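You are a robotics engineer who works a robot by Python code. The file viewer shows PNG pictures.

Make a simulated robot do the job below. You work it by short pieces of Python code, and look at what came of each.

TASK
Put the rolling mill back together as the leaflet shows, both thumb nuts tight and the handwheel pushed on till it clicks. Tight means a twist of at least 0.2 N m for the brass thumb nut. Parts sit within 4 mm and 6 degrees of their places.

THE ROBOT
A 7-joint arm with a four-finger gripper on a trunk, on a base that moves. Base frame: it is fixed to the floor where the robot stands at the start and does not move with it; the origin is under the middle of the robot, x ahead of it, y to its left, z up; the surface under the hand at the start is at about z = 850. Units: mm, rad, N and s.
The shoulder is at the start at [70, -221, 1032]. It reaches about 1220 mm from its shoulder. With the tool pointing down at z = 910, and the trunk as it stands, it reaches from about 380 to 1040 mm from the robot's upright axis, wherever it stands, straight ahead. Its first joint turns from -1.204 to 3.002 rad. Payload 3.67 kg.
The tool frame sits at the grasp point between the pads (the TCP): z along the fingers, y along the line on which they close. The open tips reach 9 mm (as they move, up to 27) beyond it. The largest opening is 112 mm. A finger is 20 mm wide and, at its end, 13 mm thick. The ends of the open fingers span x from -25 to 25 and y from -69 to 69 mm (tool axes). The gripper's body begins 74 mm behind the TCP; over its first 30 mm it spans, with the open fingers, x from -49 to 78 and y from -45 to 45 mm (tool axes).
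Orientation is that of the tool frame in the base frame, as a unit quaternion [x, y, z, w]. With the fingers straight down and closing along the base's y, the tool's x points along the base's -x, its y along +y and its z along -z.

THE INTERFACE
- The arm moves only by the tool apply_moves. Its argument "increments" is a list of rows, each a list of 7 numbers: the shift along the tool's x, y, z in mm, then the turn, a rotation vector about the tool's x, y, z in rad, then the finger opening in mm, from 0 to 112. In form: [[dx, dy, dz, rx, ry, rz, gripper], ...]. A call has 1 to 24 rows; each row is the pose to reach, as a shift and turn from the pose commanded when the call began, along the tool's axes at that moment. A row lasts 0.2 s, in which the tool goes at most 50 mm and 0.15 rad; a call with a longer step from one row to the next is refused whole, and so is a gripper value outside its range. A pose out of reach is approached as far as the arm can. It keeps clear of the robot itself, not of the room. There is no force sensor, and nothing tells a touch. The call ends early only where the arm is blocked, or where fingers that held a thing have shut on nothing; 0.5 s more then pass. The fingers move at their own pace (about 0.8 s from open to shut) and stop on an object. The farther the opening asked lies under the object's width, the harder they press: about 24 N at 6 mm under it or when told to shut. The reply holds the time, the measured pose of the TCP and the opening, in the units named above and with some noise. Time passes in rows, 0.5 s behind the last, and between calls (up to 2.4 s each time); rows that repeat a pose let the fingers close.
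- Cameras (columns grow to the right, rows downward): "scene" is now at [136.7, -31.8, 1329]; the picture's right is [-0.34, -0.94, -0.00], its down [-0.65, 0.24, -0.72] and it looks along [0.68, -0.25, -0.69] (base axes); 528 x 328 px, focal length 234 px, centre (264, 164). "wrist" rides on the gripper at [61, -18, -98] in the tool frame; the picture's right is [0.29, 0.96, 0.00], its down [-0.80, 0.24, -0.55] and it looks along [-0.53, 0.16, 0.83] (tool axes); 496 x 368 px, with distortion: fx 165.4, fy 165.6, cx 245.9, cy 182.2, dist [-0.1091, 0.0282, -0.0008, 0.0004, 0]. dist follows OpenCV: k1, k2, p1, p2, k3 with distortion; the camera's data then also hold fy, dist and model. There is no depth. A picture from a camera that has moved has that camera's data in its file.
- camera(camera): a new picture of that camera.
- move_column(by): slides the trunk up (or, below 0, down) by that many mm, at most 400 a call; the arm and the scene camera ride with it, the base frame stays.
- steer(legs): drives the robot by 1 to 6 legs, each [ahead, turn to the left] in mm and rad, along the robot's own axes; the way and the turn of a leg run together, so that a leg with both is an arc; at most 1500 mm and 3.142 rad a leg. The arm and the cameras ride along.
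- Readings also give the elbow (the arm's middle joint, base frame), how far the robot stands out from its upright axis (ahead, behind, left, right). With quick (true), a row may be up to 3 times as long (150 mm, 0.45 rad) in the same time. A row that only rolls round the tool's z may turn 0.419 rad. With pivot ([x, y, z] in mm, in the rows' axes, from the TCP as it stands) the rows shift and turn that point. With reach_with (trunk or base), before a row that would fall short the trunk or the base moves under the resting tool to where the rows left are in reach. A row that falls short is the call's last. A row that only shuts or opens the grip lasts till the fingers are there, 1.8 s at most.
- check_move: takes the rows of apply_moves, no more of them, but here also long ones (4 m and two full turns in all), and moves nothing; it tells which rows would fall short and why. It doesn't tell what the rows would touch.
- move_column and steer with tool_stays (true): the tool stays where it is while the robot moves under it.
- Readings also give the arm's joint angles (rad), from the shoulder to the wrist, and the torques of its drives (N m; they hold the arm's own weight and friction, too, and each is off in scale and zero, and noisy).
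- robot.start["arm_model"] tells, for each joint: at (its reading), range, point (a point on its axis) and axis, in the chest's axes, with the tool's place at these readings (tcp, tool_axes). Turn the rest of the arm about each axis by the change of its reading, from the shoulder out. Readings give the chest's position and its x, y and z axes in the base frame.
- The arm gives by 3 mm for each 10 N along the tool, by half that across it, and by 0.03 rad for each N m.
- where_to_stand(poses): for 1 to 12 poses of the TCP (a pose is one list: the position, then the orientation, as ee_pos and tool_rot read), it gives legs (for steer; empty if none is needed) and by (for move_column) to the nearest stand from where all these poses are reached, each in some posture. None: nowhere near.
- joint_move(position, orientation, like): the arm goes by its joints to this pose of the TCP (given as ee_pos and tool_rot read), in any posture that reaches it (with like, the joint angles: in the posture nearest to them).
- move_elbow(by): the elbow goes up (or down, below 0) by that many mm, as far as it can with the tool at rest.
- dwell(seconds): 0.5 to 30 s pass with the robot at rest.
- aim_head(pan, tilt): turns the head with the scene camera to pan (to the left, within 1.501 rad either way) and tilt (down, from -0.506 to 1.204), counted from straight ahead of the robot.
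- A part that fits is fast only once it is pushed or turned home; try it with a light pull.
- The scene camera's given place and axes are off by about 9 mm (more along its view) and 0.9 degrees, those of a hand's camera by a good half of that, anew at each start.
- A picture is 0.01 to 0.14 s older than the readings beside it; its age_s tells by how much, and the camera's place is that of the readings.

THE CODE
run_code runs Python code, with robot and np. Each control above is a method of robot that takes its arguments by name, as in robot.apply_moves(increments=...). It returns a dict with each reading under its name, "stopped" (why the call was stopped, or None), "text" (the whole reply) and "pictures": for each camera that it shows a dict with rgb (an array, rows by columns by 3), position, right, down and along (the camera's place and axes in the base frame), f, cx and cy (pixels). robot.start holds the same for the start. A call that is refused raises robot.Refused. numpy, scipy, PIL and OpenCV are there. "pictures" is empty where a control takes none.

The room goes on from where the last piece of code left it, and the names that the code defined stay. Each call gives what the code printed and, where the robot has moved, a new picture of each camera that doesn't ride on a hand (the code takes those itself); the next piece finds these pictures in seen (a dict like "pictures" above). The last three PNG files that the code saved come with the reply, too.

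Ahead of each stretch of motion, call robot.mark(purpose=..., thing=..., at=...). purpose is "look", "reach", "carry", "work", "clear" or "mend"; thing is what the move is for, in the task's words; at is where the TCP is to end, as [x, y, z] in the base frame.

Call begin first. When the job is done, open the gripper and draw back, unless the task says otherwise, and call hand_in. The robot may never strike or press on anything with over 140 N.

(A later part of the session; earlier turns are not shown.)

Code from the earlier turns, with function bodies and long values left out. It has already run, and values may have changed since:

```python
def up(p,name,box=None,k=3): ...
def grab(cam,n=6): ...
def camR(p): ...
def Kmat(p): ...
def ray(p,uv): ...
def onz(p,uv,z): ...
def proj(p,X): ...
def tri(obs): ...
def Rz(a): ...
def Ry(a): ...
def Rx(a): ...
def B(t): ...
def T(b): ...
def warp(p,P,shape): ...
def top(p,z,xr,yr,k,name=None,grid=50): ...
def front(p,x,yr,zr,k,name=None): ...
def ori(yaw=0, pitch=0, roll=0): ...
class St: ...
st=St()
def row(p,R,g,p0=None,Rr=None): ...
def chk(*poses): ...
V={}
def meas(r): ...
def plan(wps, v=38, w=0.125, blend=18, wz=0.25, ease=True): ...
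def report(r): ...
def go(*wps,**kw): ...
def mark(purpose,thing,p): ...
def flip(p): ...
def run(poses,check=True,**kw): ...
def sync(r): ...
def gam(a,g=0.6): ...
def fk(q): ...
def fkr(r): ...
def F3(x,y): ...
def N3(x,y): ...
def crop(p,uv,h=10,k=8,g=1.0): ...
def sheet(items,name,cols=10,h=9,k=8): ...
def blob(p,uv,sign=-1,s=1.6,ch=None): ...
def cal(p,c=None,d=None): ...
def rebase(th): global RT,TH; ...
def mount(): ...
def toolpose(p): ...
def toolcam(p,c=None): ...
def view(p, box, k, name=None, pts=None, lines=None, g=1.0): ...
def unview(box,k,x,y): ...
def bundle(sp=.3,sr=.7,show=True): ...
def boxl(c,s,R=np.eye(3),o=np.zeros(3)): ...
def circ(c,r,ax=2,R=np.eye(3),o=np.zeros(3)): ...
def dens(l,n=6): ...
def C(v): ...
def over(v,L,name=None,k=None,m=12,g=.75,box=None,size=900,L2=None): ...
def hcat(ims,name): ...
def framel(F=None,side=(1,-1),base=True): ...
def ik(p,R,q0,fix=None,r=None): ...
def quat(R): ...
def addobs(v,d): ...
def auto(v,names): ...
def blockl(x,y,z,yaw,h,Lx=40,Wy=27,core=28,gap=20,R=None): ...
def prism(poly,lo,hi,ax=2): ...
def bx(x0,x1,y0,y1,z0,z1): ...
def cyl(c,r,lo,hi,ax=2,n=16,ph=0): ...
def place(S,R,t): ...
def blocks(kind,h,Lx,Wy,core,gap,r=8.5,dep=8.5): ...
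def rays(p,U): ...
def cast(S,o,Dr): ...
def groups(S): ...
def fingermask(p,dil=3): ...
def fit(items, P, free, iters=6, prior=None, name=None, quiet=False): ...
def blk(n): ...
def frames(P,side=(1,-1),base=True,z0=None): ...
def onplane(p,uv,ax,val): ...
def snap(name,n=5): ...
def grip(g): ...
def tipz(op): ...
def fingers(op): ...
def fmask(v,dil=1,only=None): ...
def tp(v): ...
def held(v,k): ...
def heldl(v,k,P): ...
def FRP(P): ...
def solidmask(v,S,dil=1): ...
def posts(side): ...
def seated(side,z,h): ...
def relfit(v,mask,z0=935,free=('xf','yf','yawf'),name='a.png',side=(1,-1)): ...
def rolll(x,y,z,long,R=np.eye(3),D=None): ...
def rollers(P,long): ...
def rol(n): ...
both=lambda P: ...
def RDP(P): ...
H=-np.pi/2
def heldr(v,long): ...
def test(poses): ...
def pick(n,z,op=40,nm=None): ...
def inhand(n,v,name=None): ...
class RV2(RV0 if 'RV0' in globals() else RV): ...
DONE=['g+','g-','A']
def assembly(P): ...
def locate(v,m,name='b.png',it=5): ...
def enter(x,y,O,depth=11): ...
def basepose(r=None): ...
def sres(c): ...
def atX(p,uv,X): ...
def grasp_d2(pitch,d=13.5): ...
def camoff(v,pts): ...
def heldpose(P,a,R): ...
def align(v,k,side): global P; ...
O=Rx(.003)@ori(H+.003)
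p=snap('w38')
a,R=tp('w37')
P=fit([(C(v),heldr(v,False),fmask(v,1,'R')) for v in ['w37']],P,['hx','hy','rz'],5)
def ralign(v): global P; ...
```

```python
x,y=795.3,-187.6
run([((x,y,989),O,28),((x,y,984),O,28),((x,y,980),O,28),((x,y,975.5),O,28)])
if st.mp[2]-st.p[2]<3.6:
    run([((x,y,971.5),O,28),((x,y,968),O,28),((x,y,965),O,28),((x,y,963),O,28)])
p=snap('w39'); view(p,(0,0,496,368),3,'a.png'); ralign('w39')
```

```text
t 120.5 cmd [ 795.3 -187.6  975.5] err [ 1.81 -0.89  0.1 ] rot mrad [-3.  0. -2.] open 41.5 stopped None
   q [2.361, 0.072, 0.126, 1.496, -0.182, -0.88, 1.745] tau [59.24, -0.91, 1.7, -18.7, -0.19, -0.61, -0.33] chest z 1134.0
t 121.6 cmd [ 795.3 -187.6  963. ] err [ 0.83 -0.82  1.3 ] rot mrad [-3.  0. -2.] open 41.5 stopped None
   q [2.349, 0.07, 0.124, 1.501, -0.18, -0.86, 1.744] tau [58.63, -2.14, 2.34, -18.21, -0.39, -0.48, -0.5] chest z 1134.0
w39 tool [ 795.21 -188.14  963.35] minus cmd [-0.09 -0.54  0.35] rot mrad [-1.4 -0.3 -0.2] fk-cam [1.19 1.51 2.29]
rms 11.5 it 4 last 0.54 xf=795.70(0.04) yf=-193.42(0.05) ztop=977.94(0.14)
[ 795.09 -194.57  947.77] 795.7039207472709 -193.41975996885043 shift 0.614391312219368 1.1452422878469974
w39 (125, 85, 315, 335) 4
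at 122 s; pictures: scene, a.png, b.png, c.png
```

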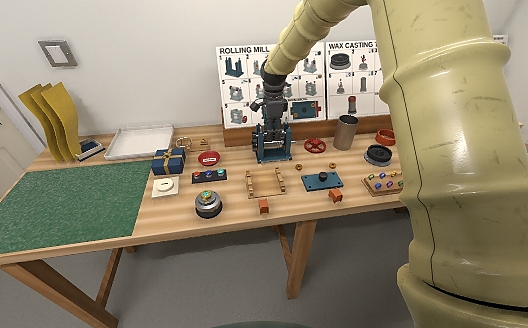

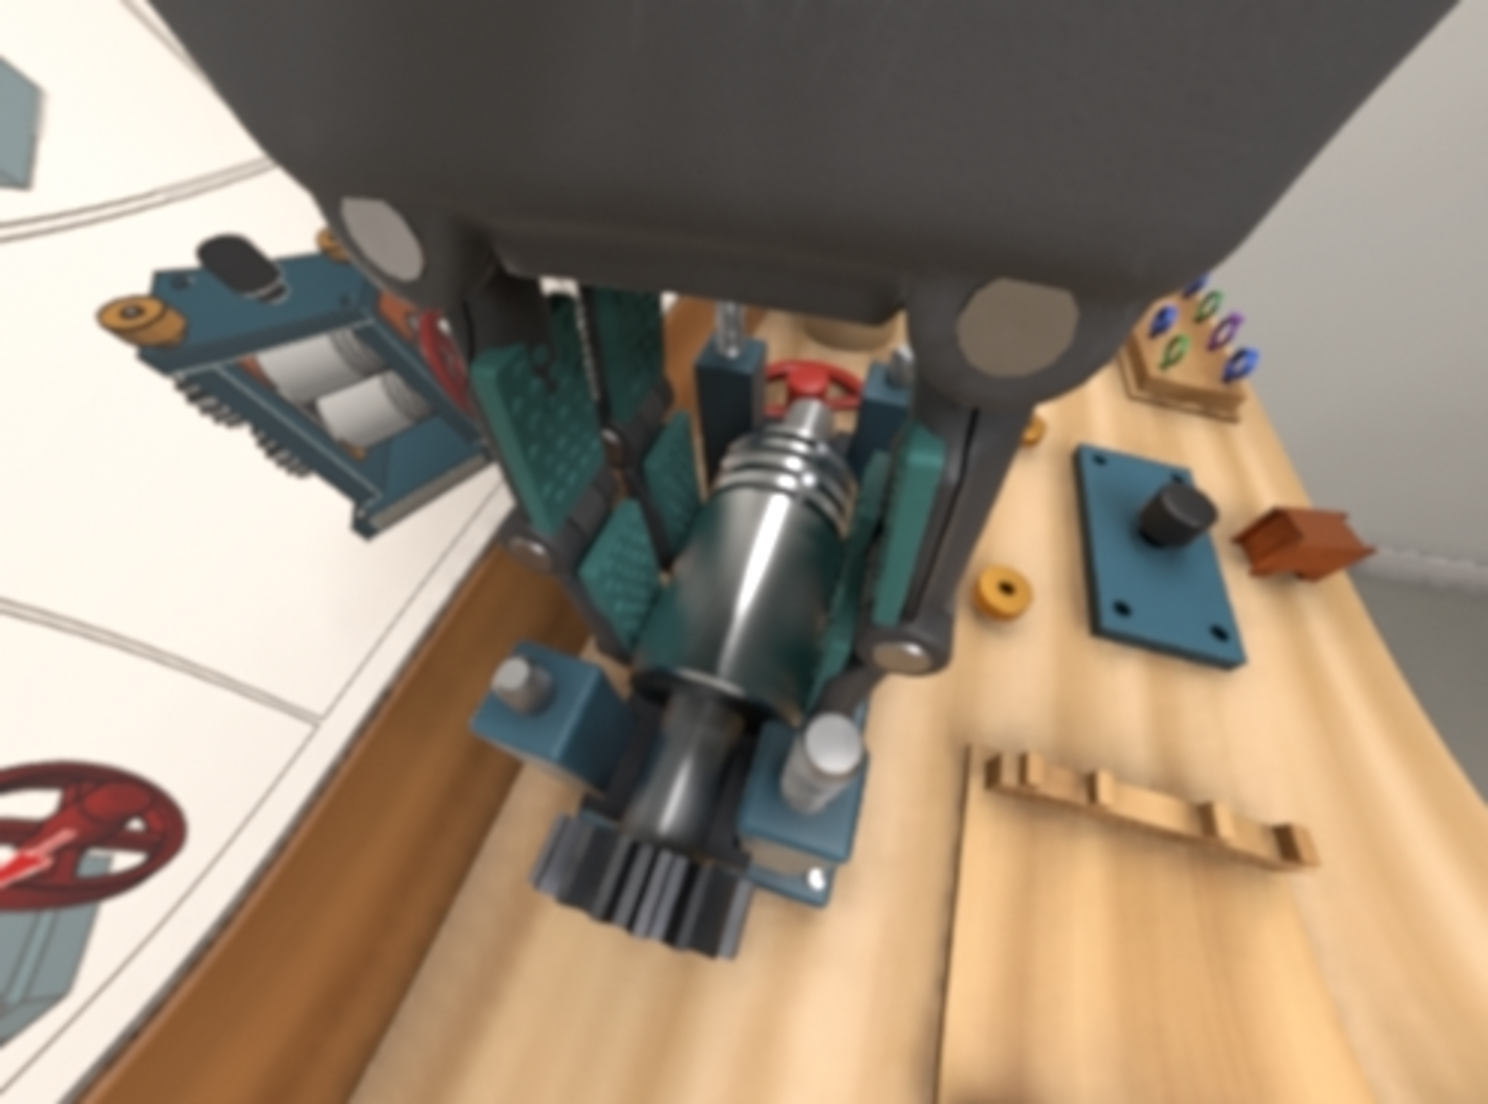

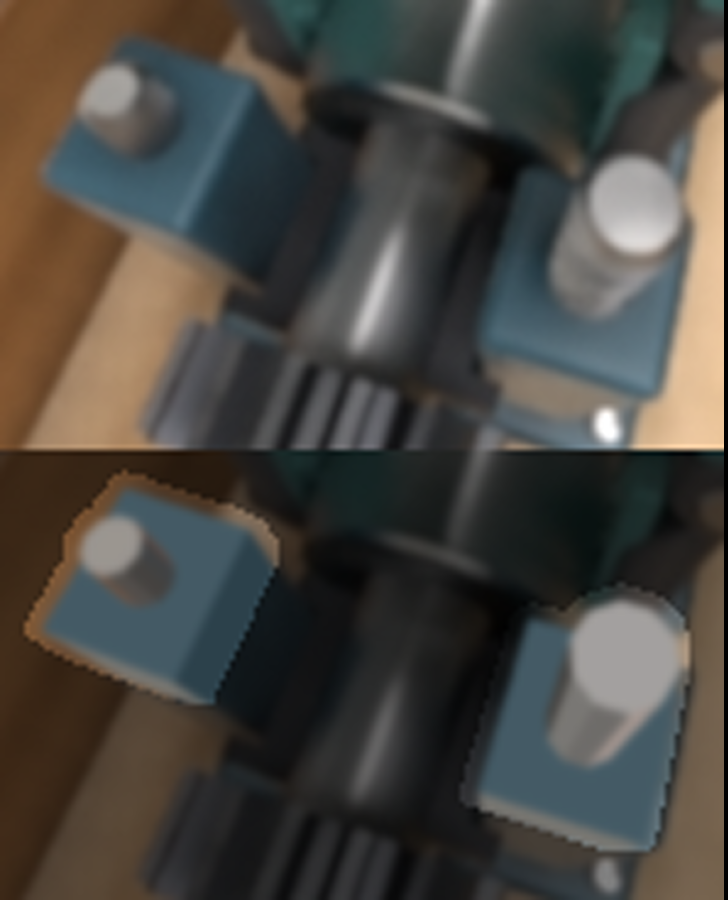

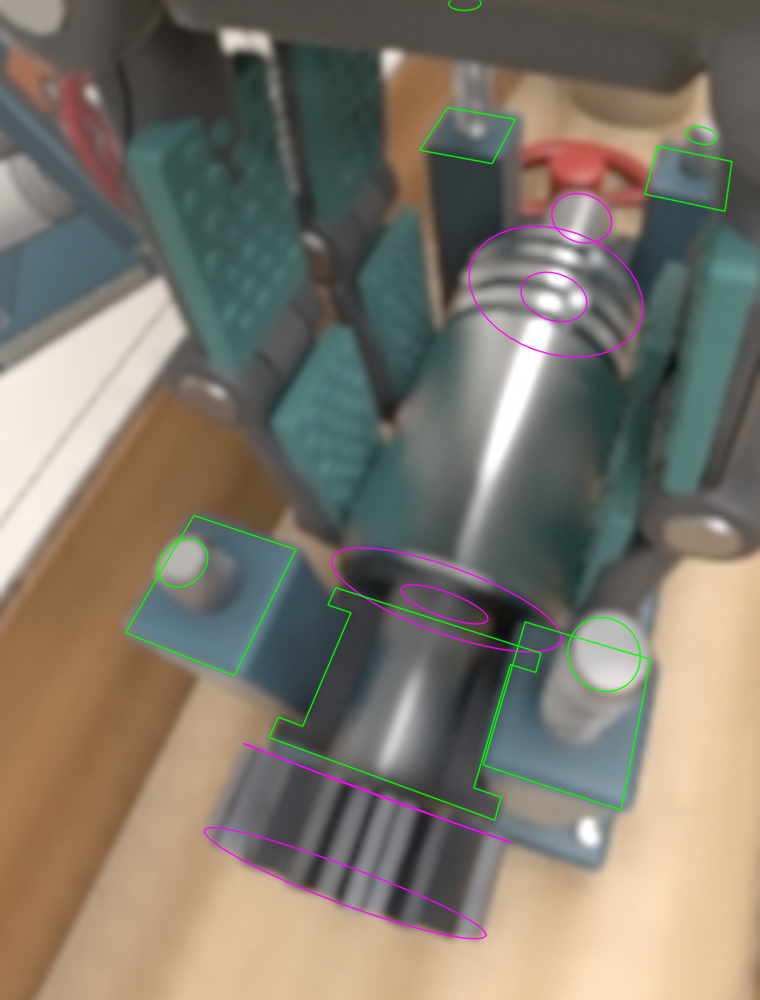

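```python
run([((795.7,-187.1,960.8),O,28),((795.7,-187.1,960.8),O,52)],check=False); DONE.append('B')
mark('clear','upper roller',(796,-187.5,1042))
go(((796,-187.5,1042),O,52),v=30)
p=snap('w40')
mark('reach','orange top block',(529.6,-110.3,897.5))
go(((715,-165,1044),ori(H*.7),42),((535,-112,985),ori(0),42),((529.6,-110.3,938),ori(0),42),w=.14)
p=snap('w41'); view(p,(0,0,496,368),3,'a.png')
P=fit([(C('w41'),blk('o1'),fmask('w41',2))],P,['xo1','yo1','yawo1'],8,name='b.png')
S9,_=grab('scene',5); up(S9,'c.png',(235,105,315,175),10)
```

```text
t 122.4 cmd [ 795.7 -187.1  960.8] err [-0.59  0.02  1.3 ] rot mrad [-3.  0. -4.] open 52.1 stopped None
   q [2.344, 0.068, 0.124, 1.501, -0.178, -0.857, 1.745] tau [49.57, -0.79, 1.29, -13.87, -0.24, -0.46, -0.26] chest z 1132.9
t 123.7 cmd [ 796.  -187.5 1042. ] err [ 0.52 -0.24 -0.  ] rot mrad [-3.  0. -4.] open 52.1 stopped None
   q [2.429, 0.075, 0.133, 1.468, -0.171, -0.977, 1.74] tau [49.05, -1.34, 1.92, -14.91, -0.27, -0.43, -0.58] chest z 1133.1
w40 tool [ 797.63 -188.93 1041.2 ] minus cmd [ 1.63 -1.43 -0.8 ] rot mrad [-1.8 -1.6 -3.2] fk-cam [-1.5   1.32  0.47]
t 127.7 cmd [ 529.6 -110.3  938. ] err [3.14 0.56 2.6 ] rot mrad [-0.  2. -5.] open 42.3 stopped None
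   q [2.559, 0.234, 0.394, 2.178, -0.747, -0.611, 0.894] tau [36.47, -1.49, 5.29, -9.36, -0.49, -0.67, -0.48] chest z 1133.4
w41 tool [ 532.07 -110.21  940.97] minus cmd [2.47 0.09 2.97] rot mrad [ 3.2  0.5 -3. ] fk-cam [-0.37 -0.54 -0.65]
rms 4.4 it 2 last 0.14 xo1=528.62(0.09) yo1=-110.05(0.07) yawo1=0.004(0.004)
at 128 s; pictures: scene, a.png, b.png, c.png
```

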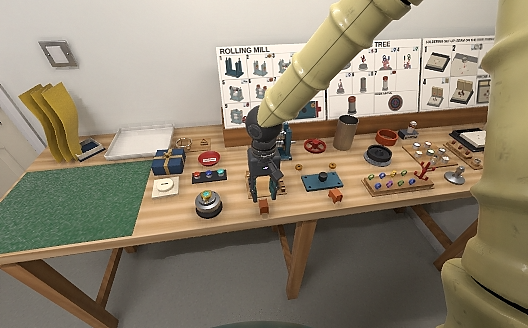

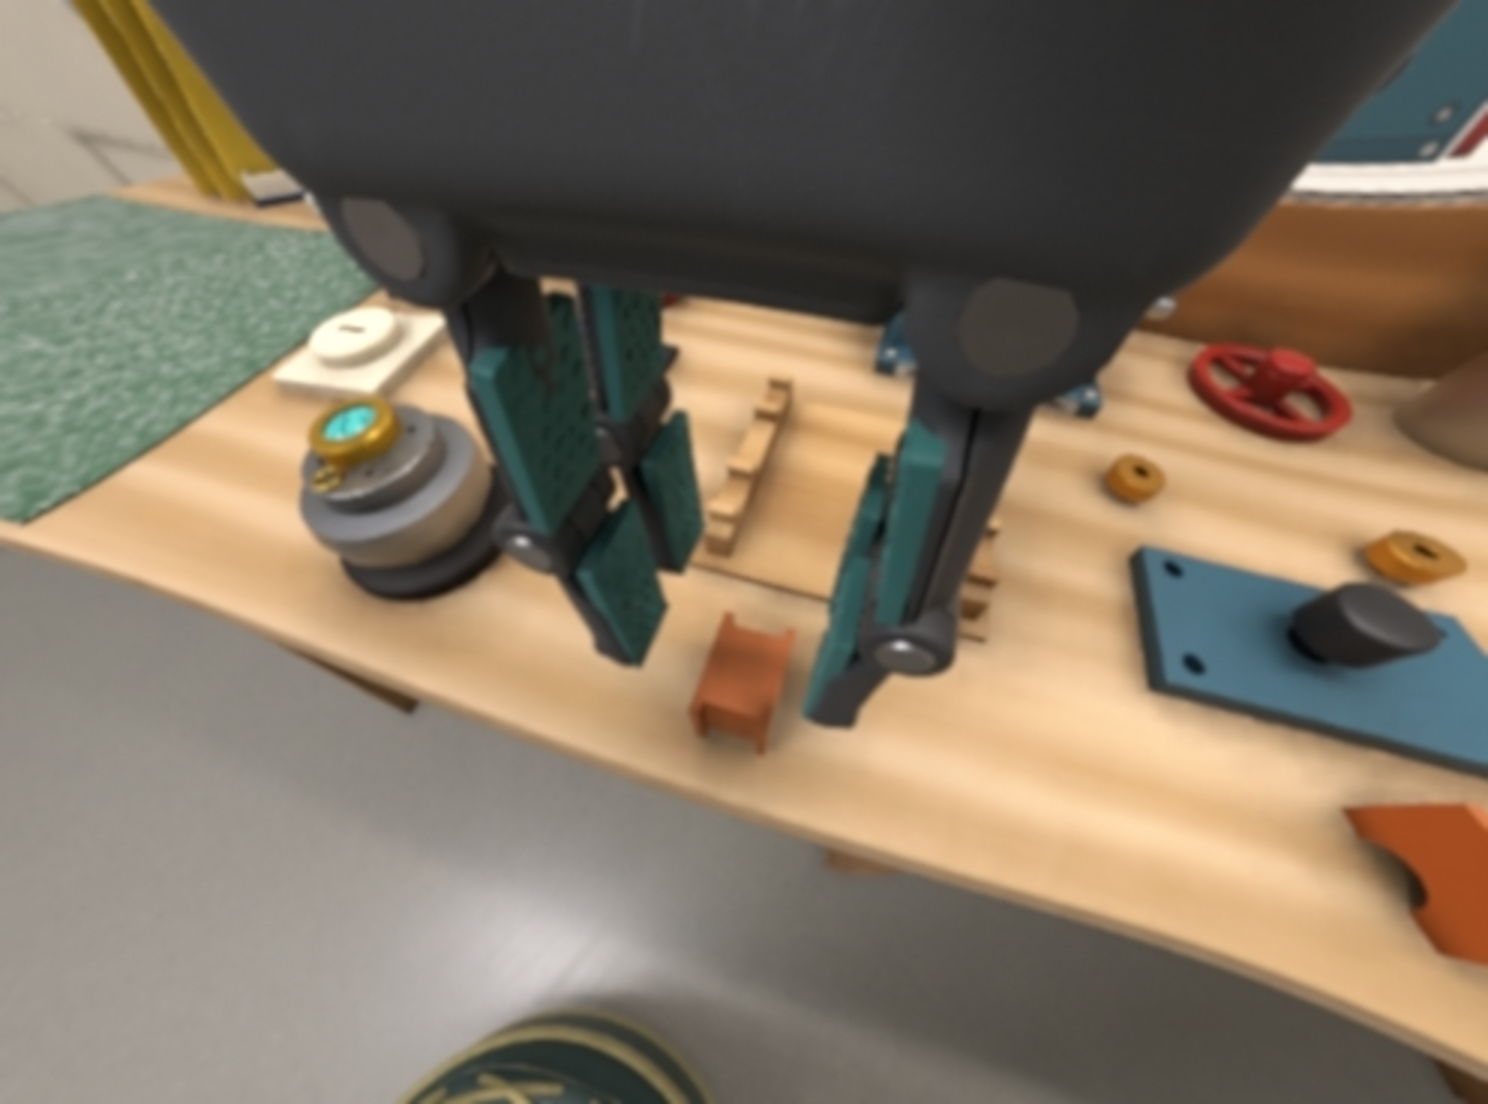

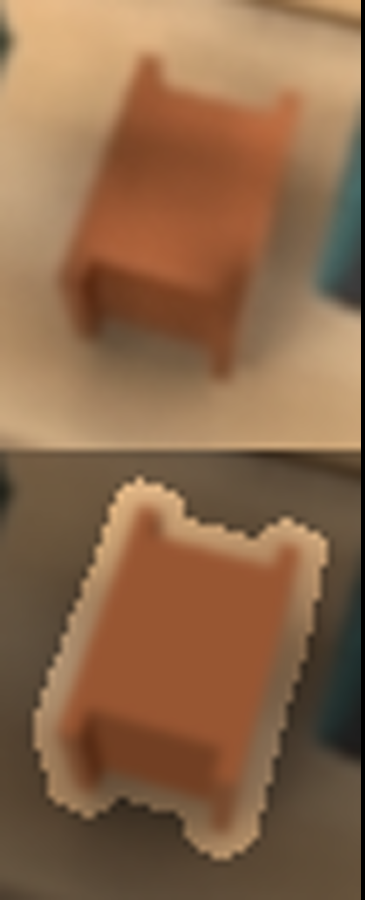

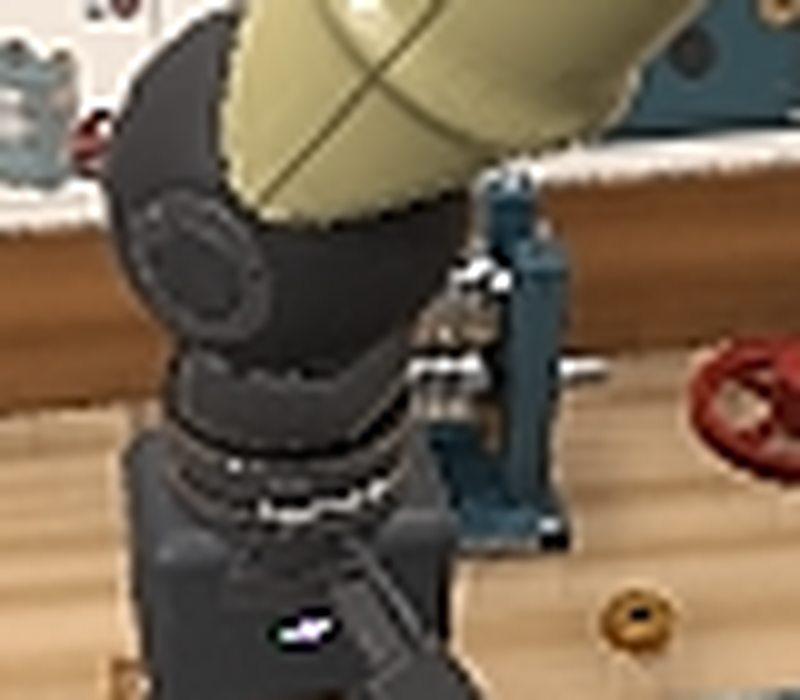

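```python
HREF=ori()
def pick(n,z,op=40,nm=None):
    off=st.ap-st.p
    t=np.array([P['x'+n],P['y'+n],z])-off*.4
    go((t,ori(P['yaw'+n]+.002),op),v=16)
    if st.mp[2]-st.p[2]>4.5: raise RuntimeError('touch')
    grip(18); snap(nm)
pick('o1',897.5,nm='w42'); i1=view(V['w42'],(170,130,320,270),5,g=.8)
mark('carry','orange top block',(796.7,-141.6,997))
O=ori(.002)
go(((533,-112,990),O,18),((715,-135,1070),O,18),((796.3,-141.4,1070),O,18),((796.3,-141.4,1031),O,18))
p=snap('w43'); hcat([i1,view(p,(170,130,320,270),5,g=.8)],'a.png')
inhand('o1','w42'); d=align('w43','o',1)
```

```text
t 129.1 cmd [ 527.63 -110.08  896.31] err [1.35 0.14 1.19] rot mrad [ 1.  4. -1.] open 38.8 stopped None
   q [2.499, 0.185, 0.361, 2.187, -0.78, -0.517, 0.918] tau [36.7, -0.77, 4.82, -8.36, -0.19, -0.36, -0.42] chest z 1132.7
t 130.3 cmd [ 527.63 -110.08  896.31] err [0.87 0.29 0.79] rot mrad [ 4. -1. -3.] open 25.9 stopped None
   q [2.499, 0.183, 0.36, 2.187, -0.782, -0.511, 0.92] tau [37.76, -0.54, 5.96, -9.04, -0.26, -0.41, -0.34] chest z 1132.7
w42 tool [ 528.29 -108.91  896.51] minus cmd [0.66 1.17 0.2 ] rot mrad [ 1.4 -0.7  1.8] fk-cam [0.16 0.28 0.19]
t 133.2 cmd [ 796.3 -141.4 1031. ] err [ 0.78  0.37 -0.5 ] rot mrad [ 0. -2. -5.] open 25.9 stopped None
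   q [2.325, 0.278, 0.503, 1.461, -0.625, -1.075, 0.532] tau [50.72, -3.44, 8.91, -13.63, -0.33, -0.5, -0.31] chest z 1132.4
w43 tool [ 796.61 -140.55 1030.32] minus cmd [ 0.31  0.85 -0.68] rot mrad [ 1.3  0.7 -3.5] fk-cam [0.26 0.09 2.17]
by readings [  0.29  -1.2  -46.21]
rms 5.6 it 1 last 0.08 hx=0.36(0.08) hy=-0.47(0.08)
rms 10.3 it 4 last 0.77 xf=795.82(0.05) yf=-194.52(0.06) dz=-0.49(0.13)
block [ 796.94 -140.96  984.11] slot [ 795.79 -141.73  978.57] shift [-1.16 -0.78 -5.54] block rot mrad [ 1.27  0.7  -1.49]
w43 (195, 150, 295, 280) 8
at 133 s; pictures: scene, a.png, b.png, c.png
```

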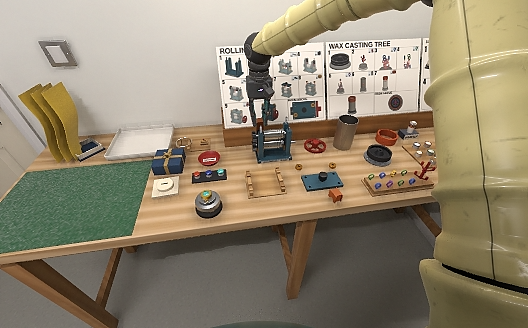

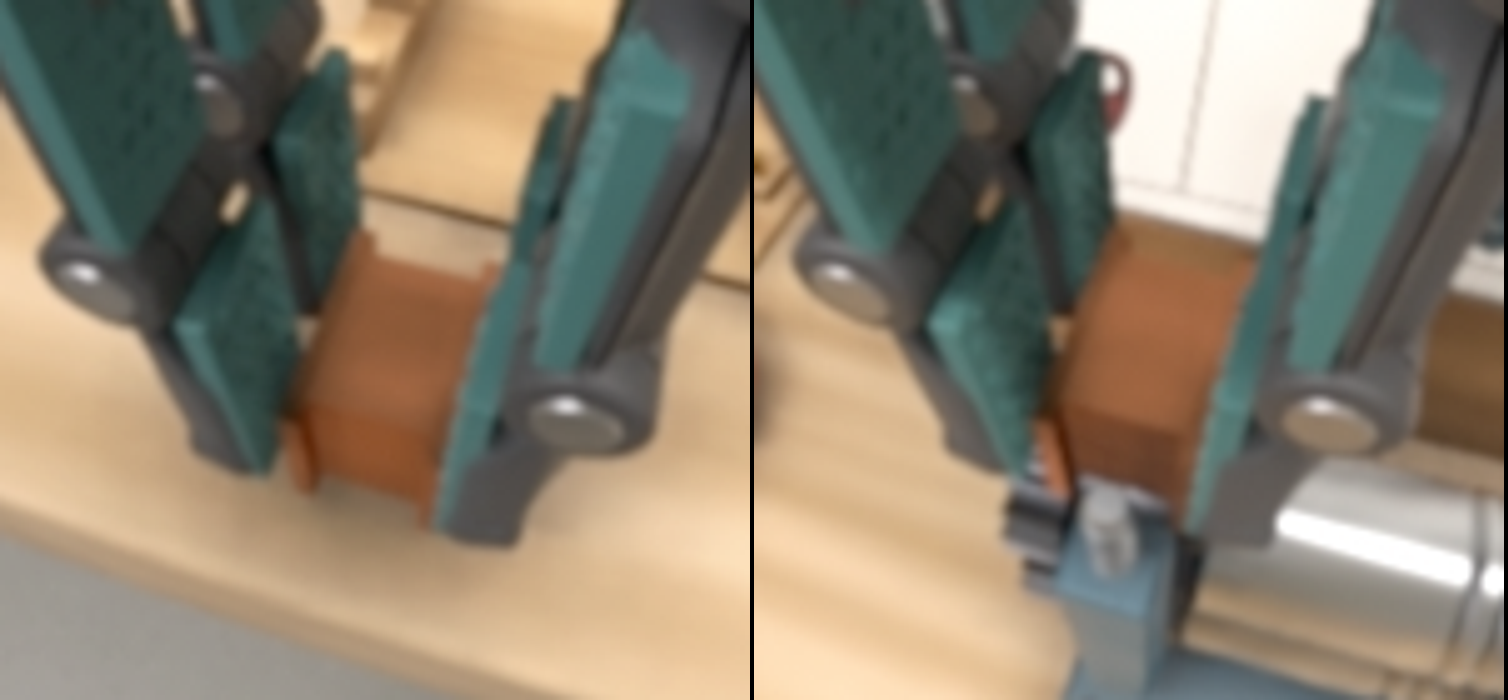

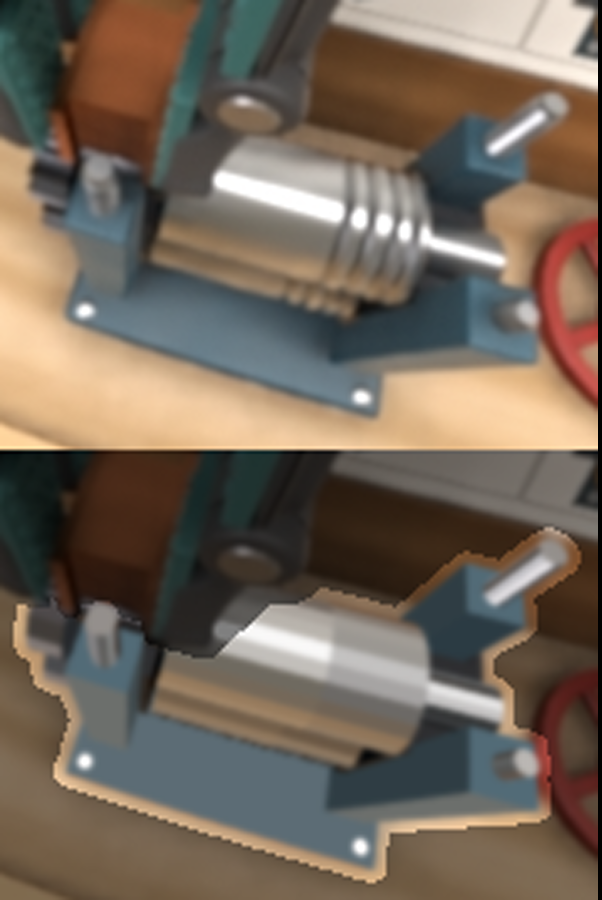

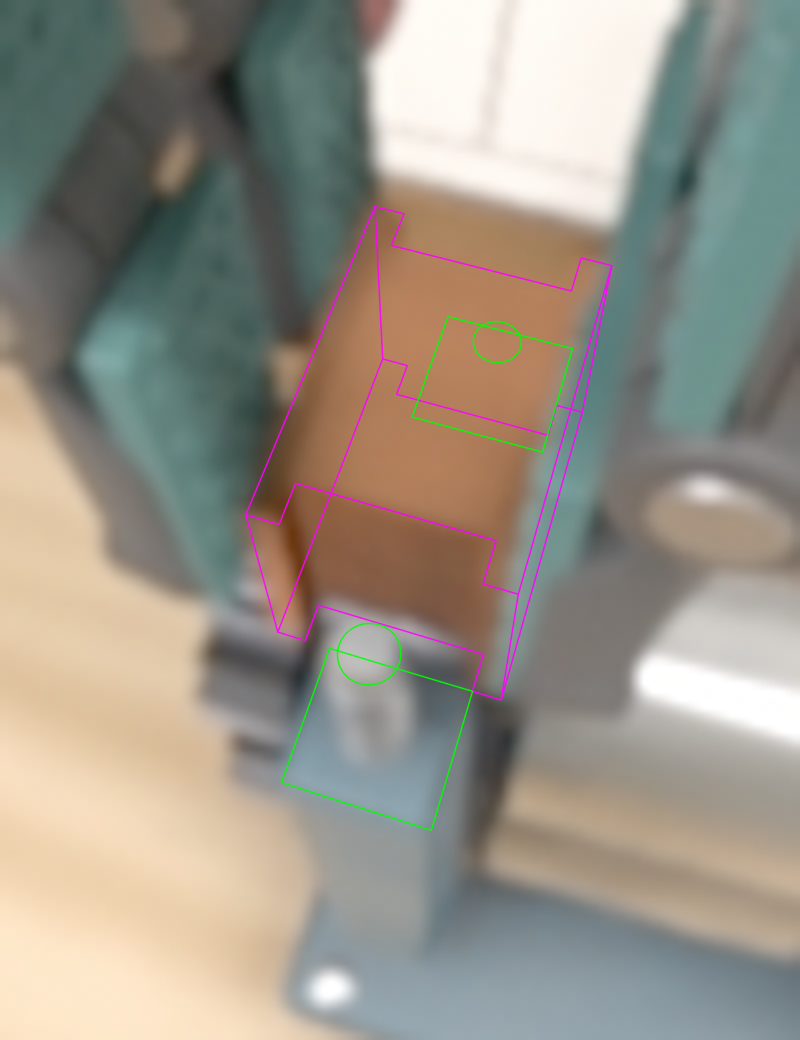

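```python
if enter(795.5,-141.7,O,10):
    go(((795.6,-141.5,997.3),O,18),v=7,ease=False)
p=snap('w44'); print(heldpose(P,*tp('w44'))[1])
over('w44',heldl('w44','o',P),'c.png',box=(185,150,305,280),k=8,L2=posts(1),g=.8);
```

```text
t 134.4 cmd [ 795.5 -141.7 1021. ] err [-0.04  0.72  1.1 ] rot mrad [ 2.  0. -5.] open 25.9 stopped None
   q [2.316, 0.276, 0.497, 1.468, -0.627, -1.063, 0.534] tau [51.03, -1.67, 9.77, -14.01, -0.25, -0.23, -0.32] chest z 1133.8
free True
t 135.6 cmd [ 795.6 -141.5  997.3] err [1.1 1.5 0.6] rot mrad [ 0.  0. -5.] open 25.9 stopped None
   q [2.293, 0.269, 0.485, 1.477, -0.632, -1.025, 0.538] tau [51.31, -3.21, 10.16, -15.07, -0.31, 0.24, -0.22] chest z 1133.8
w44 tool [ 795.57 -140.39  997.5 ] minus cmd [-0.03  1.11  0.2 ] rot mrad [ 2.6  1.5 -2.7] fk-cam [ 0.58 -0.35  0.66]
[ 795.87 -140.74  951.29]
w44 (185, 150, 305, 280) 8
at 136 s; pictures: scene, c.png
```

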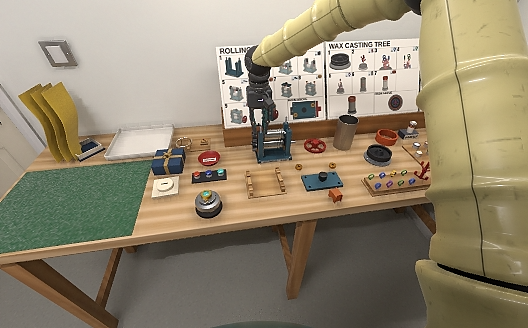

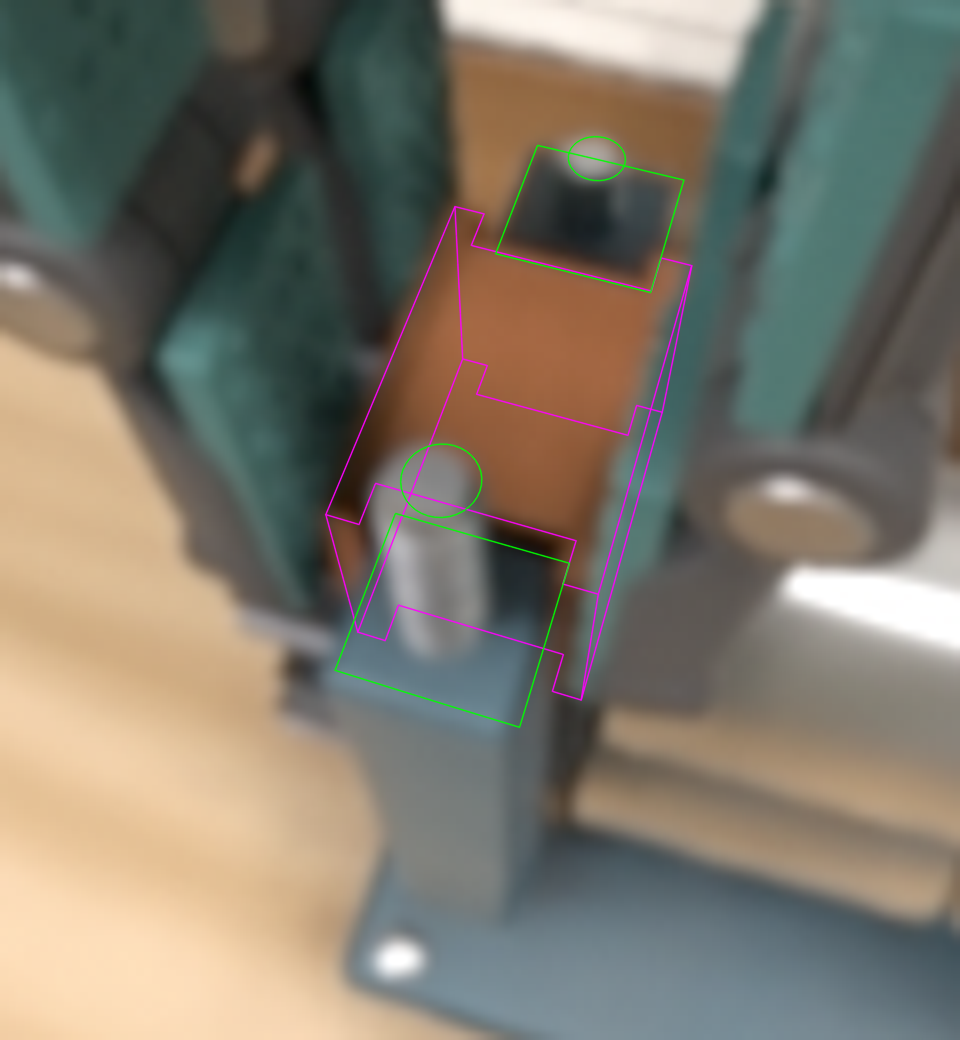

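```python
mark('clear','orange top block',(796,-141.5,1042))
grip(40); DONE.append('o+'); p=snap('w45')
i1=over('w45',seated(1,947.4,31.6)[1:2],box=(185,150,305,280),k=6,L2=posts(1),g=.8)
yw=P['yawo2']
mark('reach','second orange top block',(533.4,-351.3,897.5))
go(((795.8,-141.5,1044),O,40),((730,-195,1044),ori(yw*.3),40),((537,-348,985),ori(yw),40),((533,-351.3,938),ori(yw),40))
p=snap('w46'); view(p,(0,0,496,368),3,'a.png')
P=fit([(C('w46'),blk('o2'),fmask('w46',2))],P,['xo2','yo2','yawo2'],8,name='b.png'); hcat([i1],'c.png')
```

```text
t 136.2 cmd [ 795.6 -141.5  997.3] err [1.58 2.52 0.5 ] rot mrad [ 2.  0. -5.] open 40.2 stopped None
   q [2.293, 0.267, 0.485, 1.475, -0.63, -1.026, 0.538] tau [51.33, -1.92, 7.82, -13.51, -0.27, -0.49, -0.32] chest z 1133.8
w45 tool [ 796.07 -139.76  997.4 ] minus cmd [0.47 1.74 0.1 ] rot mrad [ 0.8  0.9 -4. ] fk-cam [0.63 0.28 1.38]
w45 (185, 150, 305, 280) 6
t 139.3 cmd [ 533.  -351.3  938. ] err [ 1.21 -0.21  1.9 ] rot mrad [ 1.  2. -2.] open 40.2 stopped None
   q [2.691, 0.674, 0.11, 2.166, -1.014, -0.794, 0.459] tau [29.94, -19.79, 9.93, -6.93, -0.51, -0.51, -0.28] chest z 1134.0
w46 tool [ 534.31 -351.    940.38] minus cmd [1.31 0.3  2.38] rot mrad [ 1.1  3.5 -2. ] fk-cam [ 0.07 -1.14  1.17]
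rms 5.5 it 3 last 0.10 xo2=533.86(0.09) yo2=-350.02(0.08) yawo2=0.180(0.005)
at 139 s; pictures: scene, a.png, b.png, c.png
```

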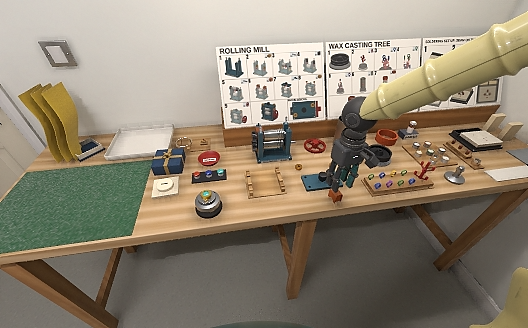

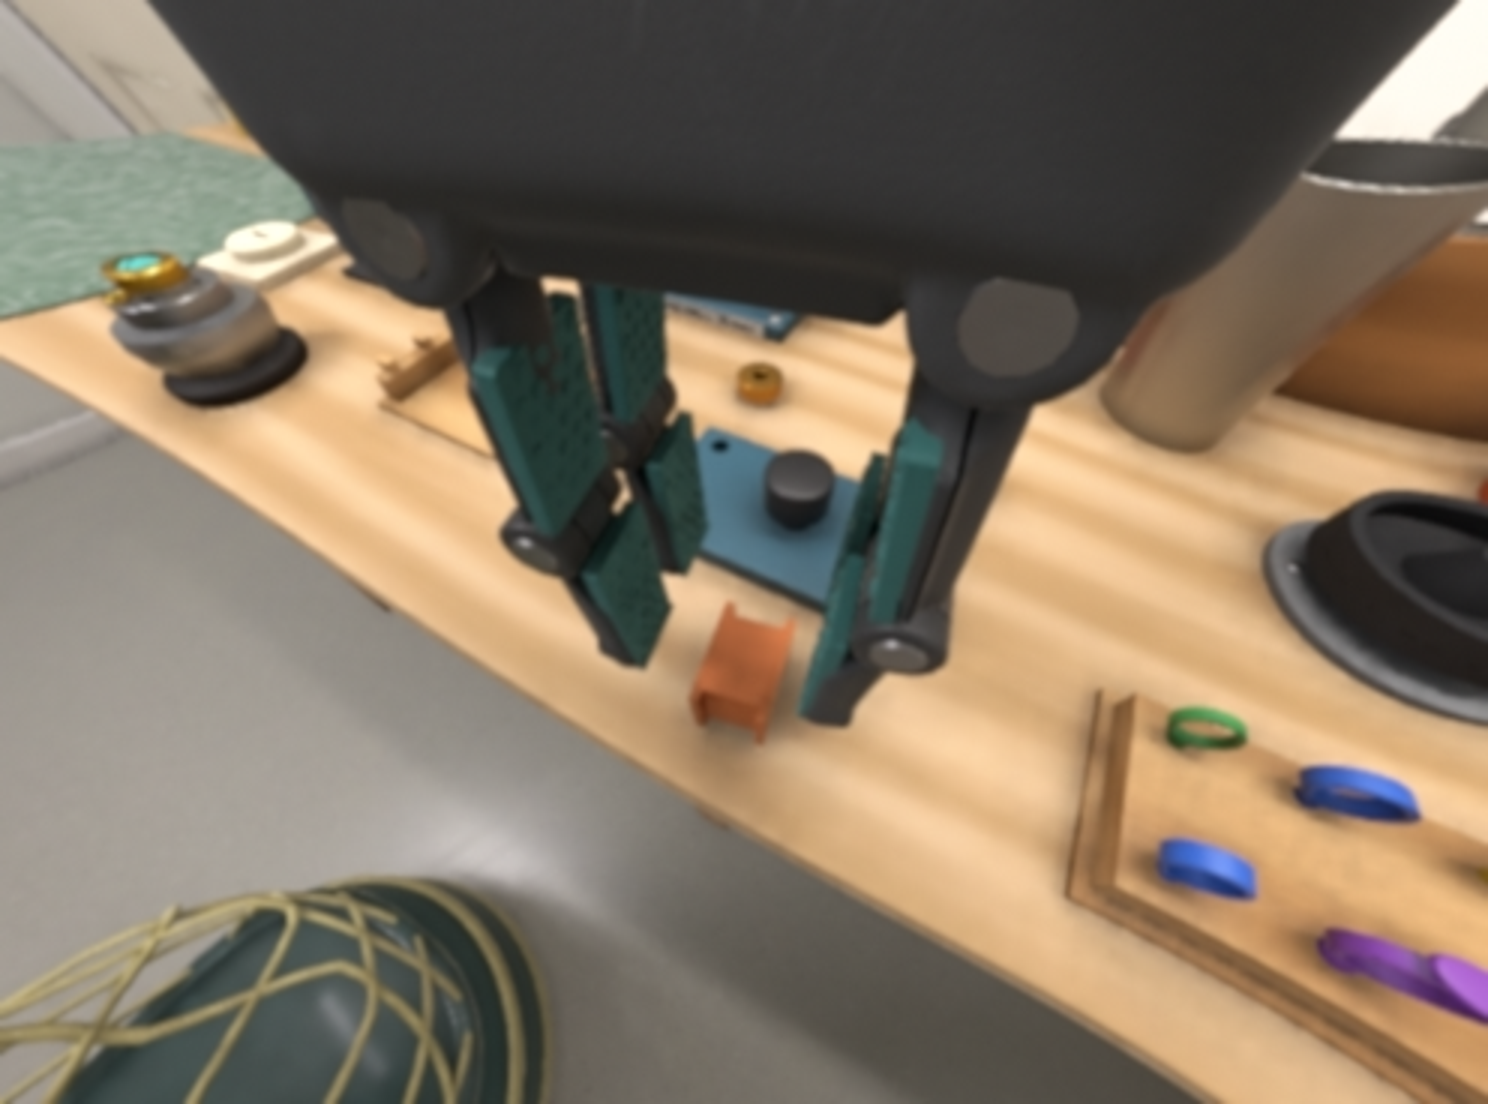

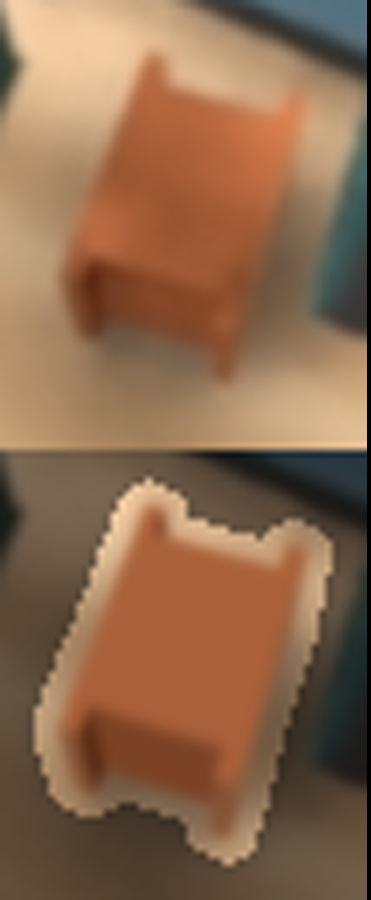

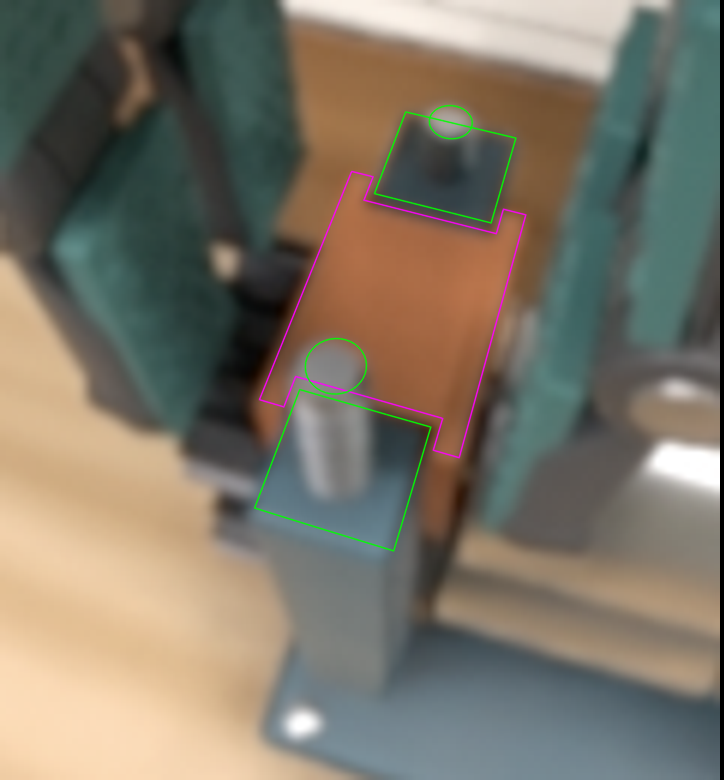

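```python
P['yawo2']=.187
pick('o2',897.8,op=40,nm='w47'); i1=view(V['w47'],(170,130,320,270),5,g=.8)
mark('carry','second orange top block',(796.7,-247.2,996))
go(((536,-350,985),st.R,18),((715,-270,1054),O,18),((795.8,-247.4,1054),O,18),((795.8,-247.4,1031),O,18))
p=snap('w48'); hcat([i1,view(p,(170,130,320,270),5,g=.8)],'a.png')
inhand('o2','w47'); d=align('w48','o',-1)
```

```text
t 140.7 cmd [ 533.33 -350.14  896.85] err [0.39 0.26 0.55] rot mrad [2. 1. 4.] open 40.2 stopped None
   q [2.609, 0.653, 0.099, 2.168, -1.068, -0.71, 0.501] tau [31.62, -18.63, 8.86, -7.02, -0.43, -0.44, -0.3] chest z 1134.0
t 141.8 cmd [ 533.33 -350.14  896.85] err [0.13 0.38 1.05] rot mrad [4. 1. 4.] open 26.3 stopped None
   q [2.613, 0.656, 0.099, 2.168, -1.066, -0.712, 0.497] tau [31.7, -17.09, 9.24, -7.64, -0.24, -0.55, -0.3] chest z 1134.0
w47 tool [ 534.37 -350.7   897.27] minus cmd [ 1.04 -0.56  0.42] rot mrad [4.9 2.1 3.3] fk-cam [0.26 0.19 2.84]
t 144.6 cmd [ 795.8 -247.4 1031. ] err [-0.51  2.49  0.9 ] rot mrad [ 0. -2.  1.] open 26.3 stopped None
   q [2.353, 0.4, 0.438, 1.48, -0.67, -1.084, 0.431] tau [51.34, -7.24, 10.07, -12.99, -0.34, -0.4, -0.3] chest z 1134.2
w48 tool [ 795.91 -243.39 1030.1 ] minus cmd [ 0.11  4.01 -0.9 ] rot mrad [ 0.7 -2.3 -1.1] fk-cam [ 0.14 -1.03  3.05]
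by readings [ -0.32   0.51 -46.97]
rms 7.8 it 4 last 0.06 hx=-1.66(0.13) hy=-0.81(0.12)
rms 8.1 it 4 last 0.37 xf=796.86(0.06) yf=-193.57(0.09) dz=-0.56(0.15)
block [ 794.36 -244.17  983.12] slot [ 796.89 -246.35  978.5 ] shift [ 2.52 -2.18 -4.62] block rot mrad [ 0.68 -2.34  0.88]
w48 (195, 150, 295, 280) 8
at 145 s; pictures: scene, a.png, b.png, c.png
```

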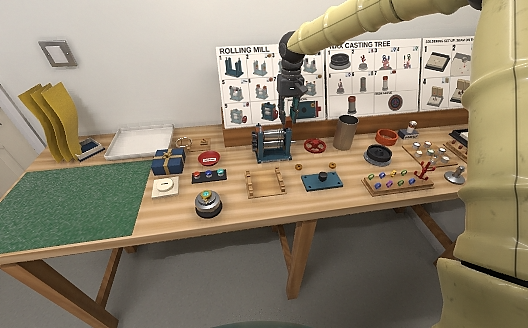

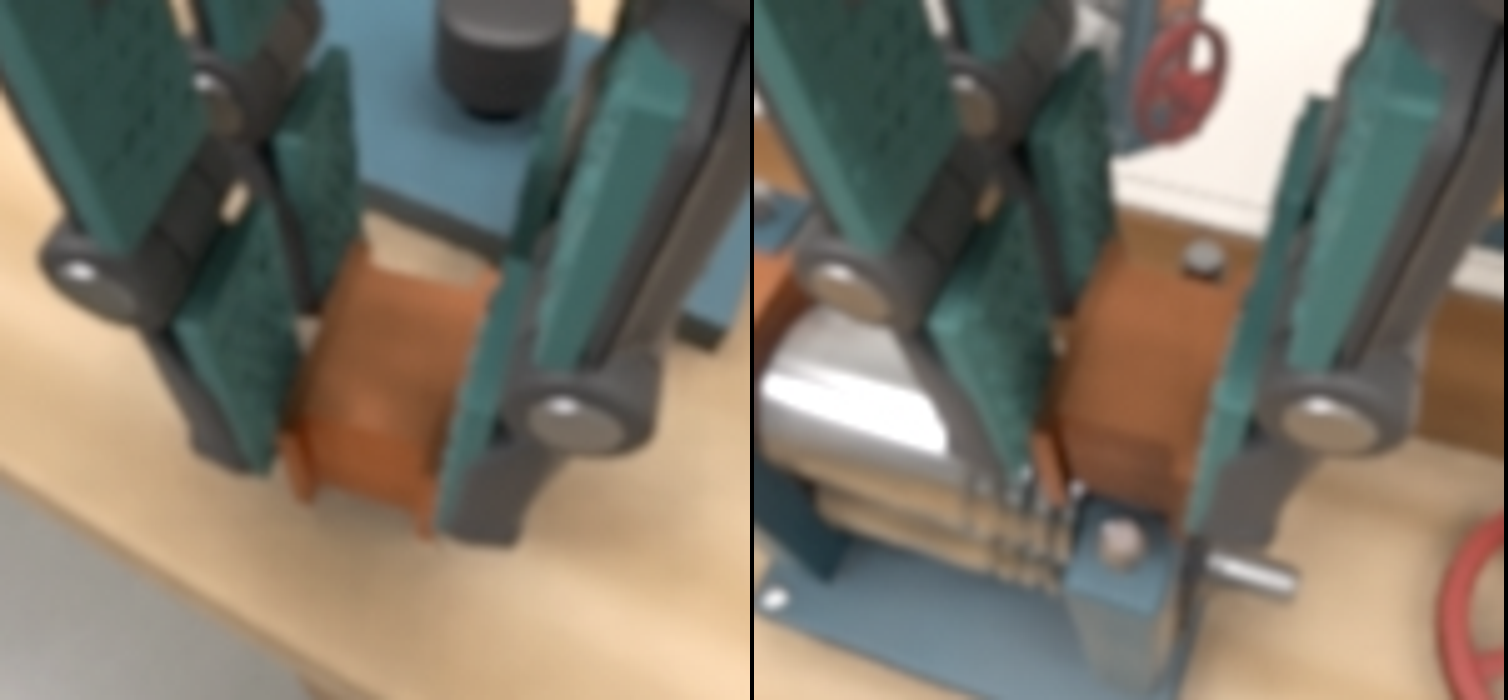

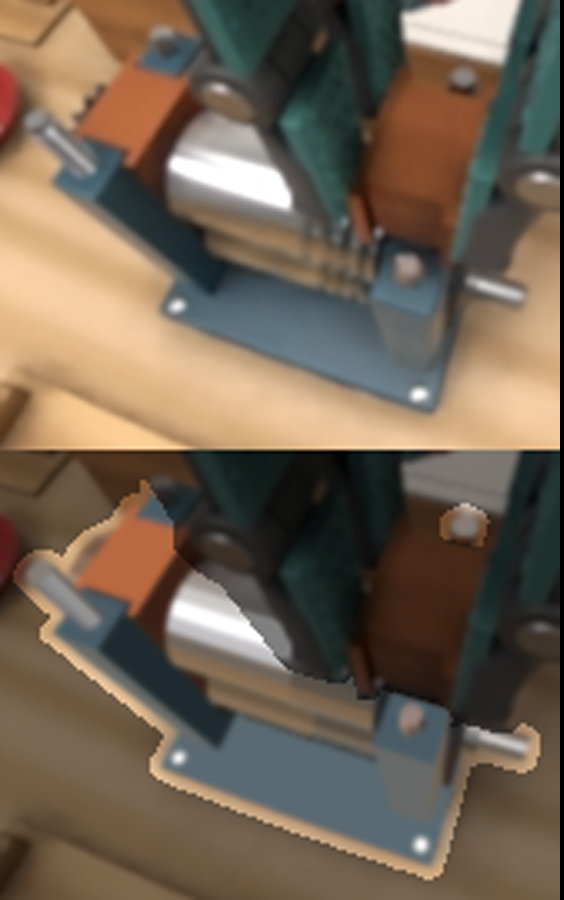

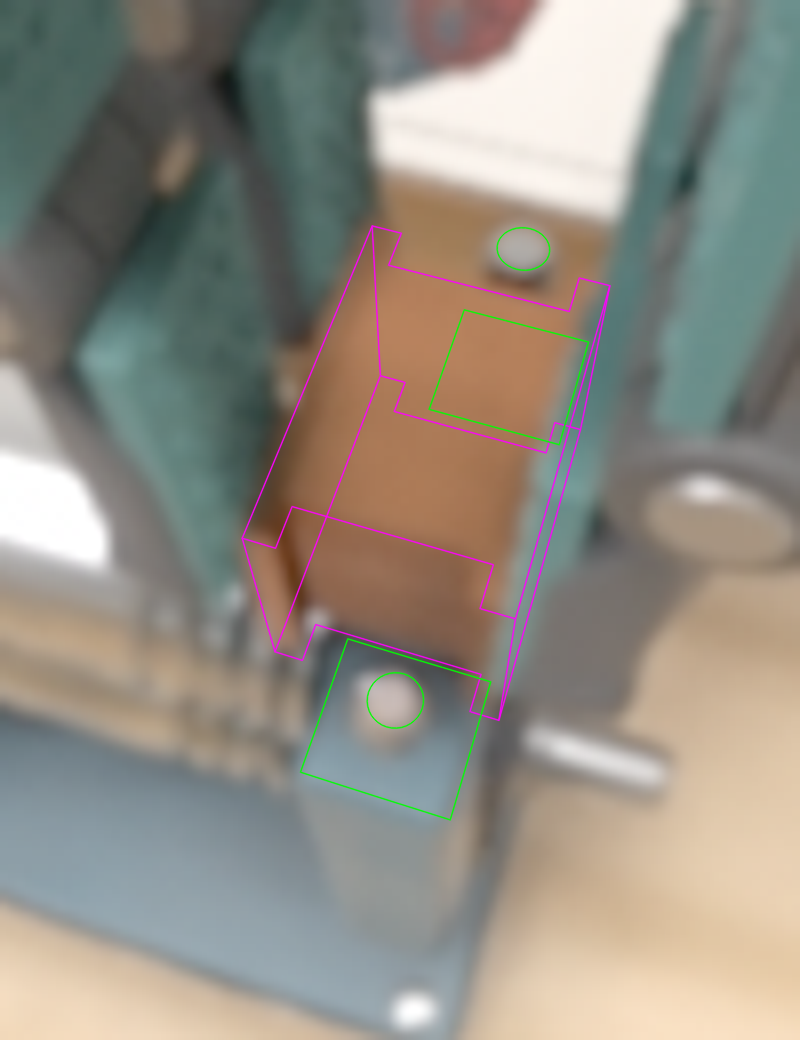

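```python
run([((797.6,-248.8,1029.5),O,18)],check=False)
p=snap('w49'); P.update(hx=-1.3,hy=-.6); d=align('w49','o',-1)
```

```text
t 145.1 cmd [ 797.6 -248.8 1029.5] err [-0.87  3.46 -0.3 ] rot mrad [ 0. -2.  1.] open 26.3 stopped None
   q [2.351, 0.4, 0.436, 1.478, -0.67, -1.084, 0.428] tau [49.78, -7.55, 10.42, -14.43, -0.32, -0.4, -0.37] chest z 1134.2
w49 tool [ 796.07 -246.52 1029.41] minus cmd [-1.53  2.28 -0.09] rot mrad [ 0.4 -1.1  1.8] fk-cam [0.83 0.71 2.23]
rms 8.3 it 4 last 0.57 xf=795.78(0.06) yf=-195.19(0.09) dz=-0.18(0.15)
block [ 794.83 -247.11  982.44] slot [ 795.81 -247.98  978.88] shift [ 0.98 -0.87 -3.55] block rot mrad [ 0.4  -1.07  3.83]
w49 (195, 150, 295, 280) 8
at 145 s; pictures: scene, b.png, c.png
```

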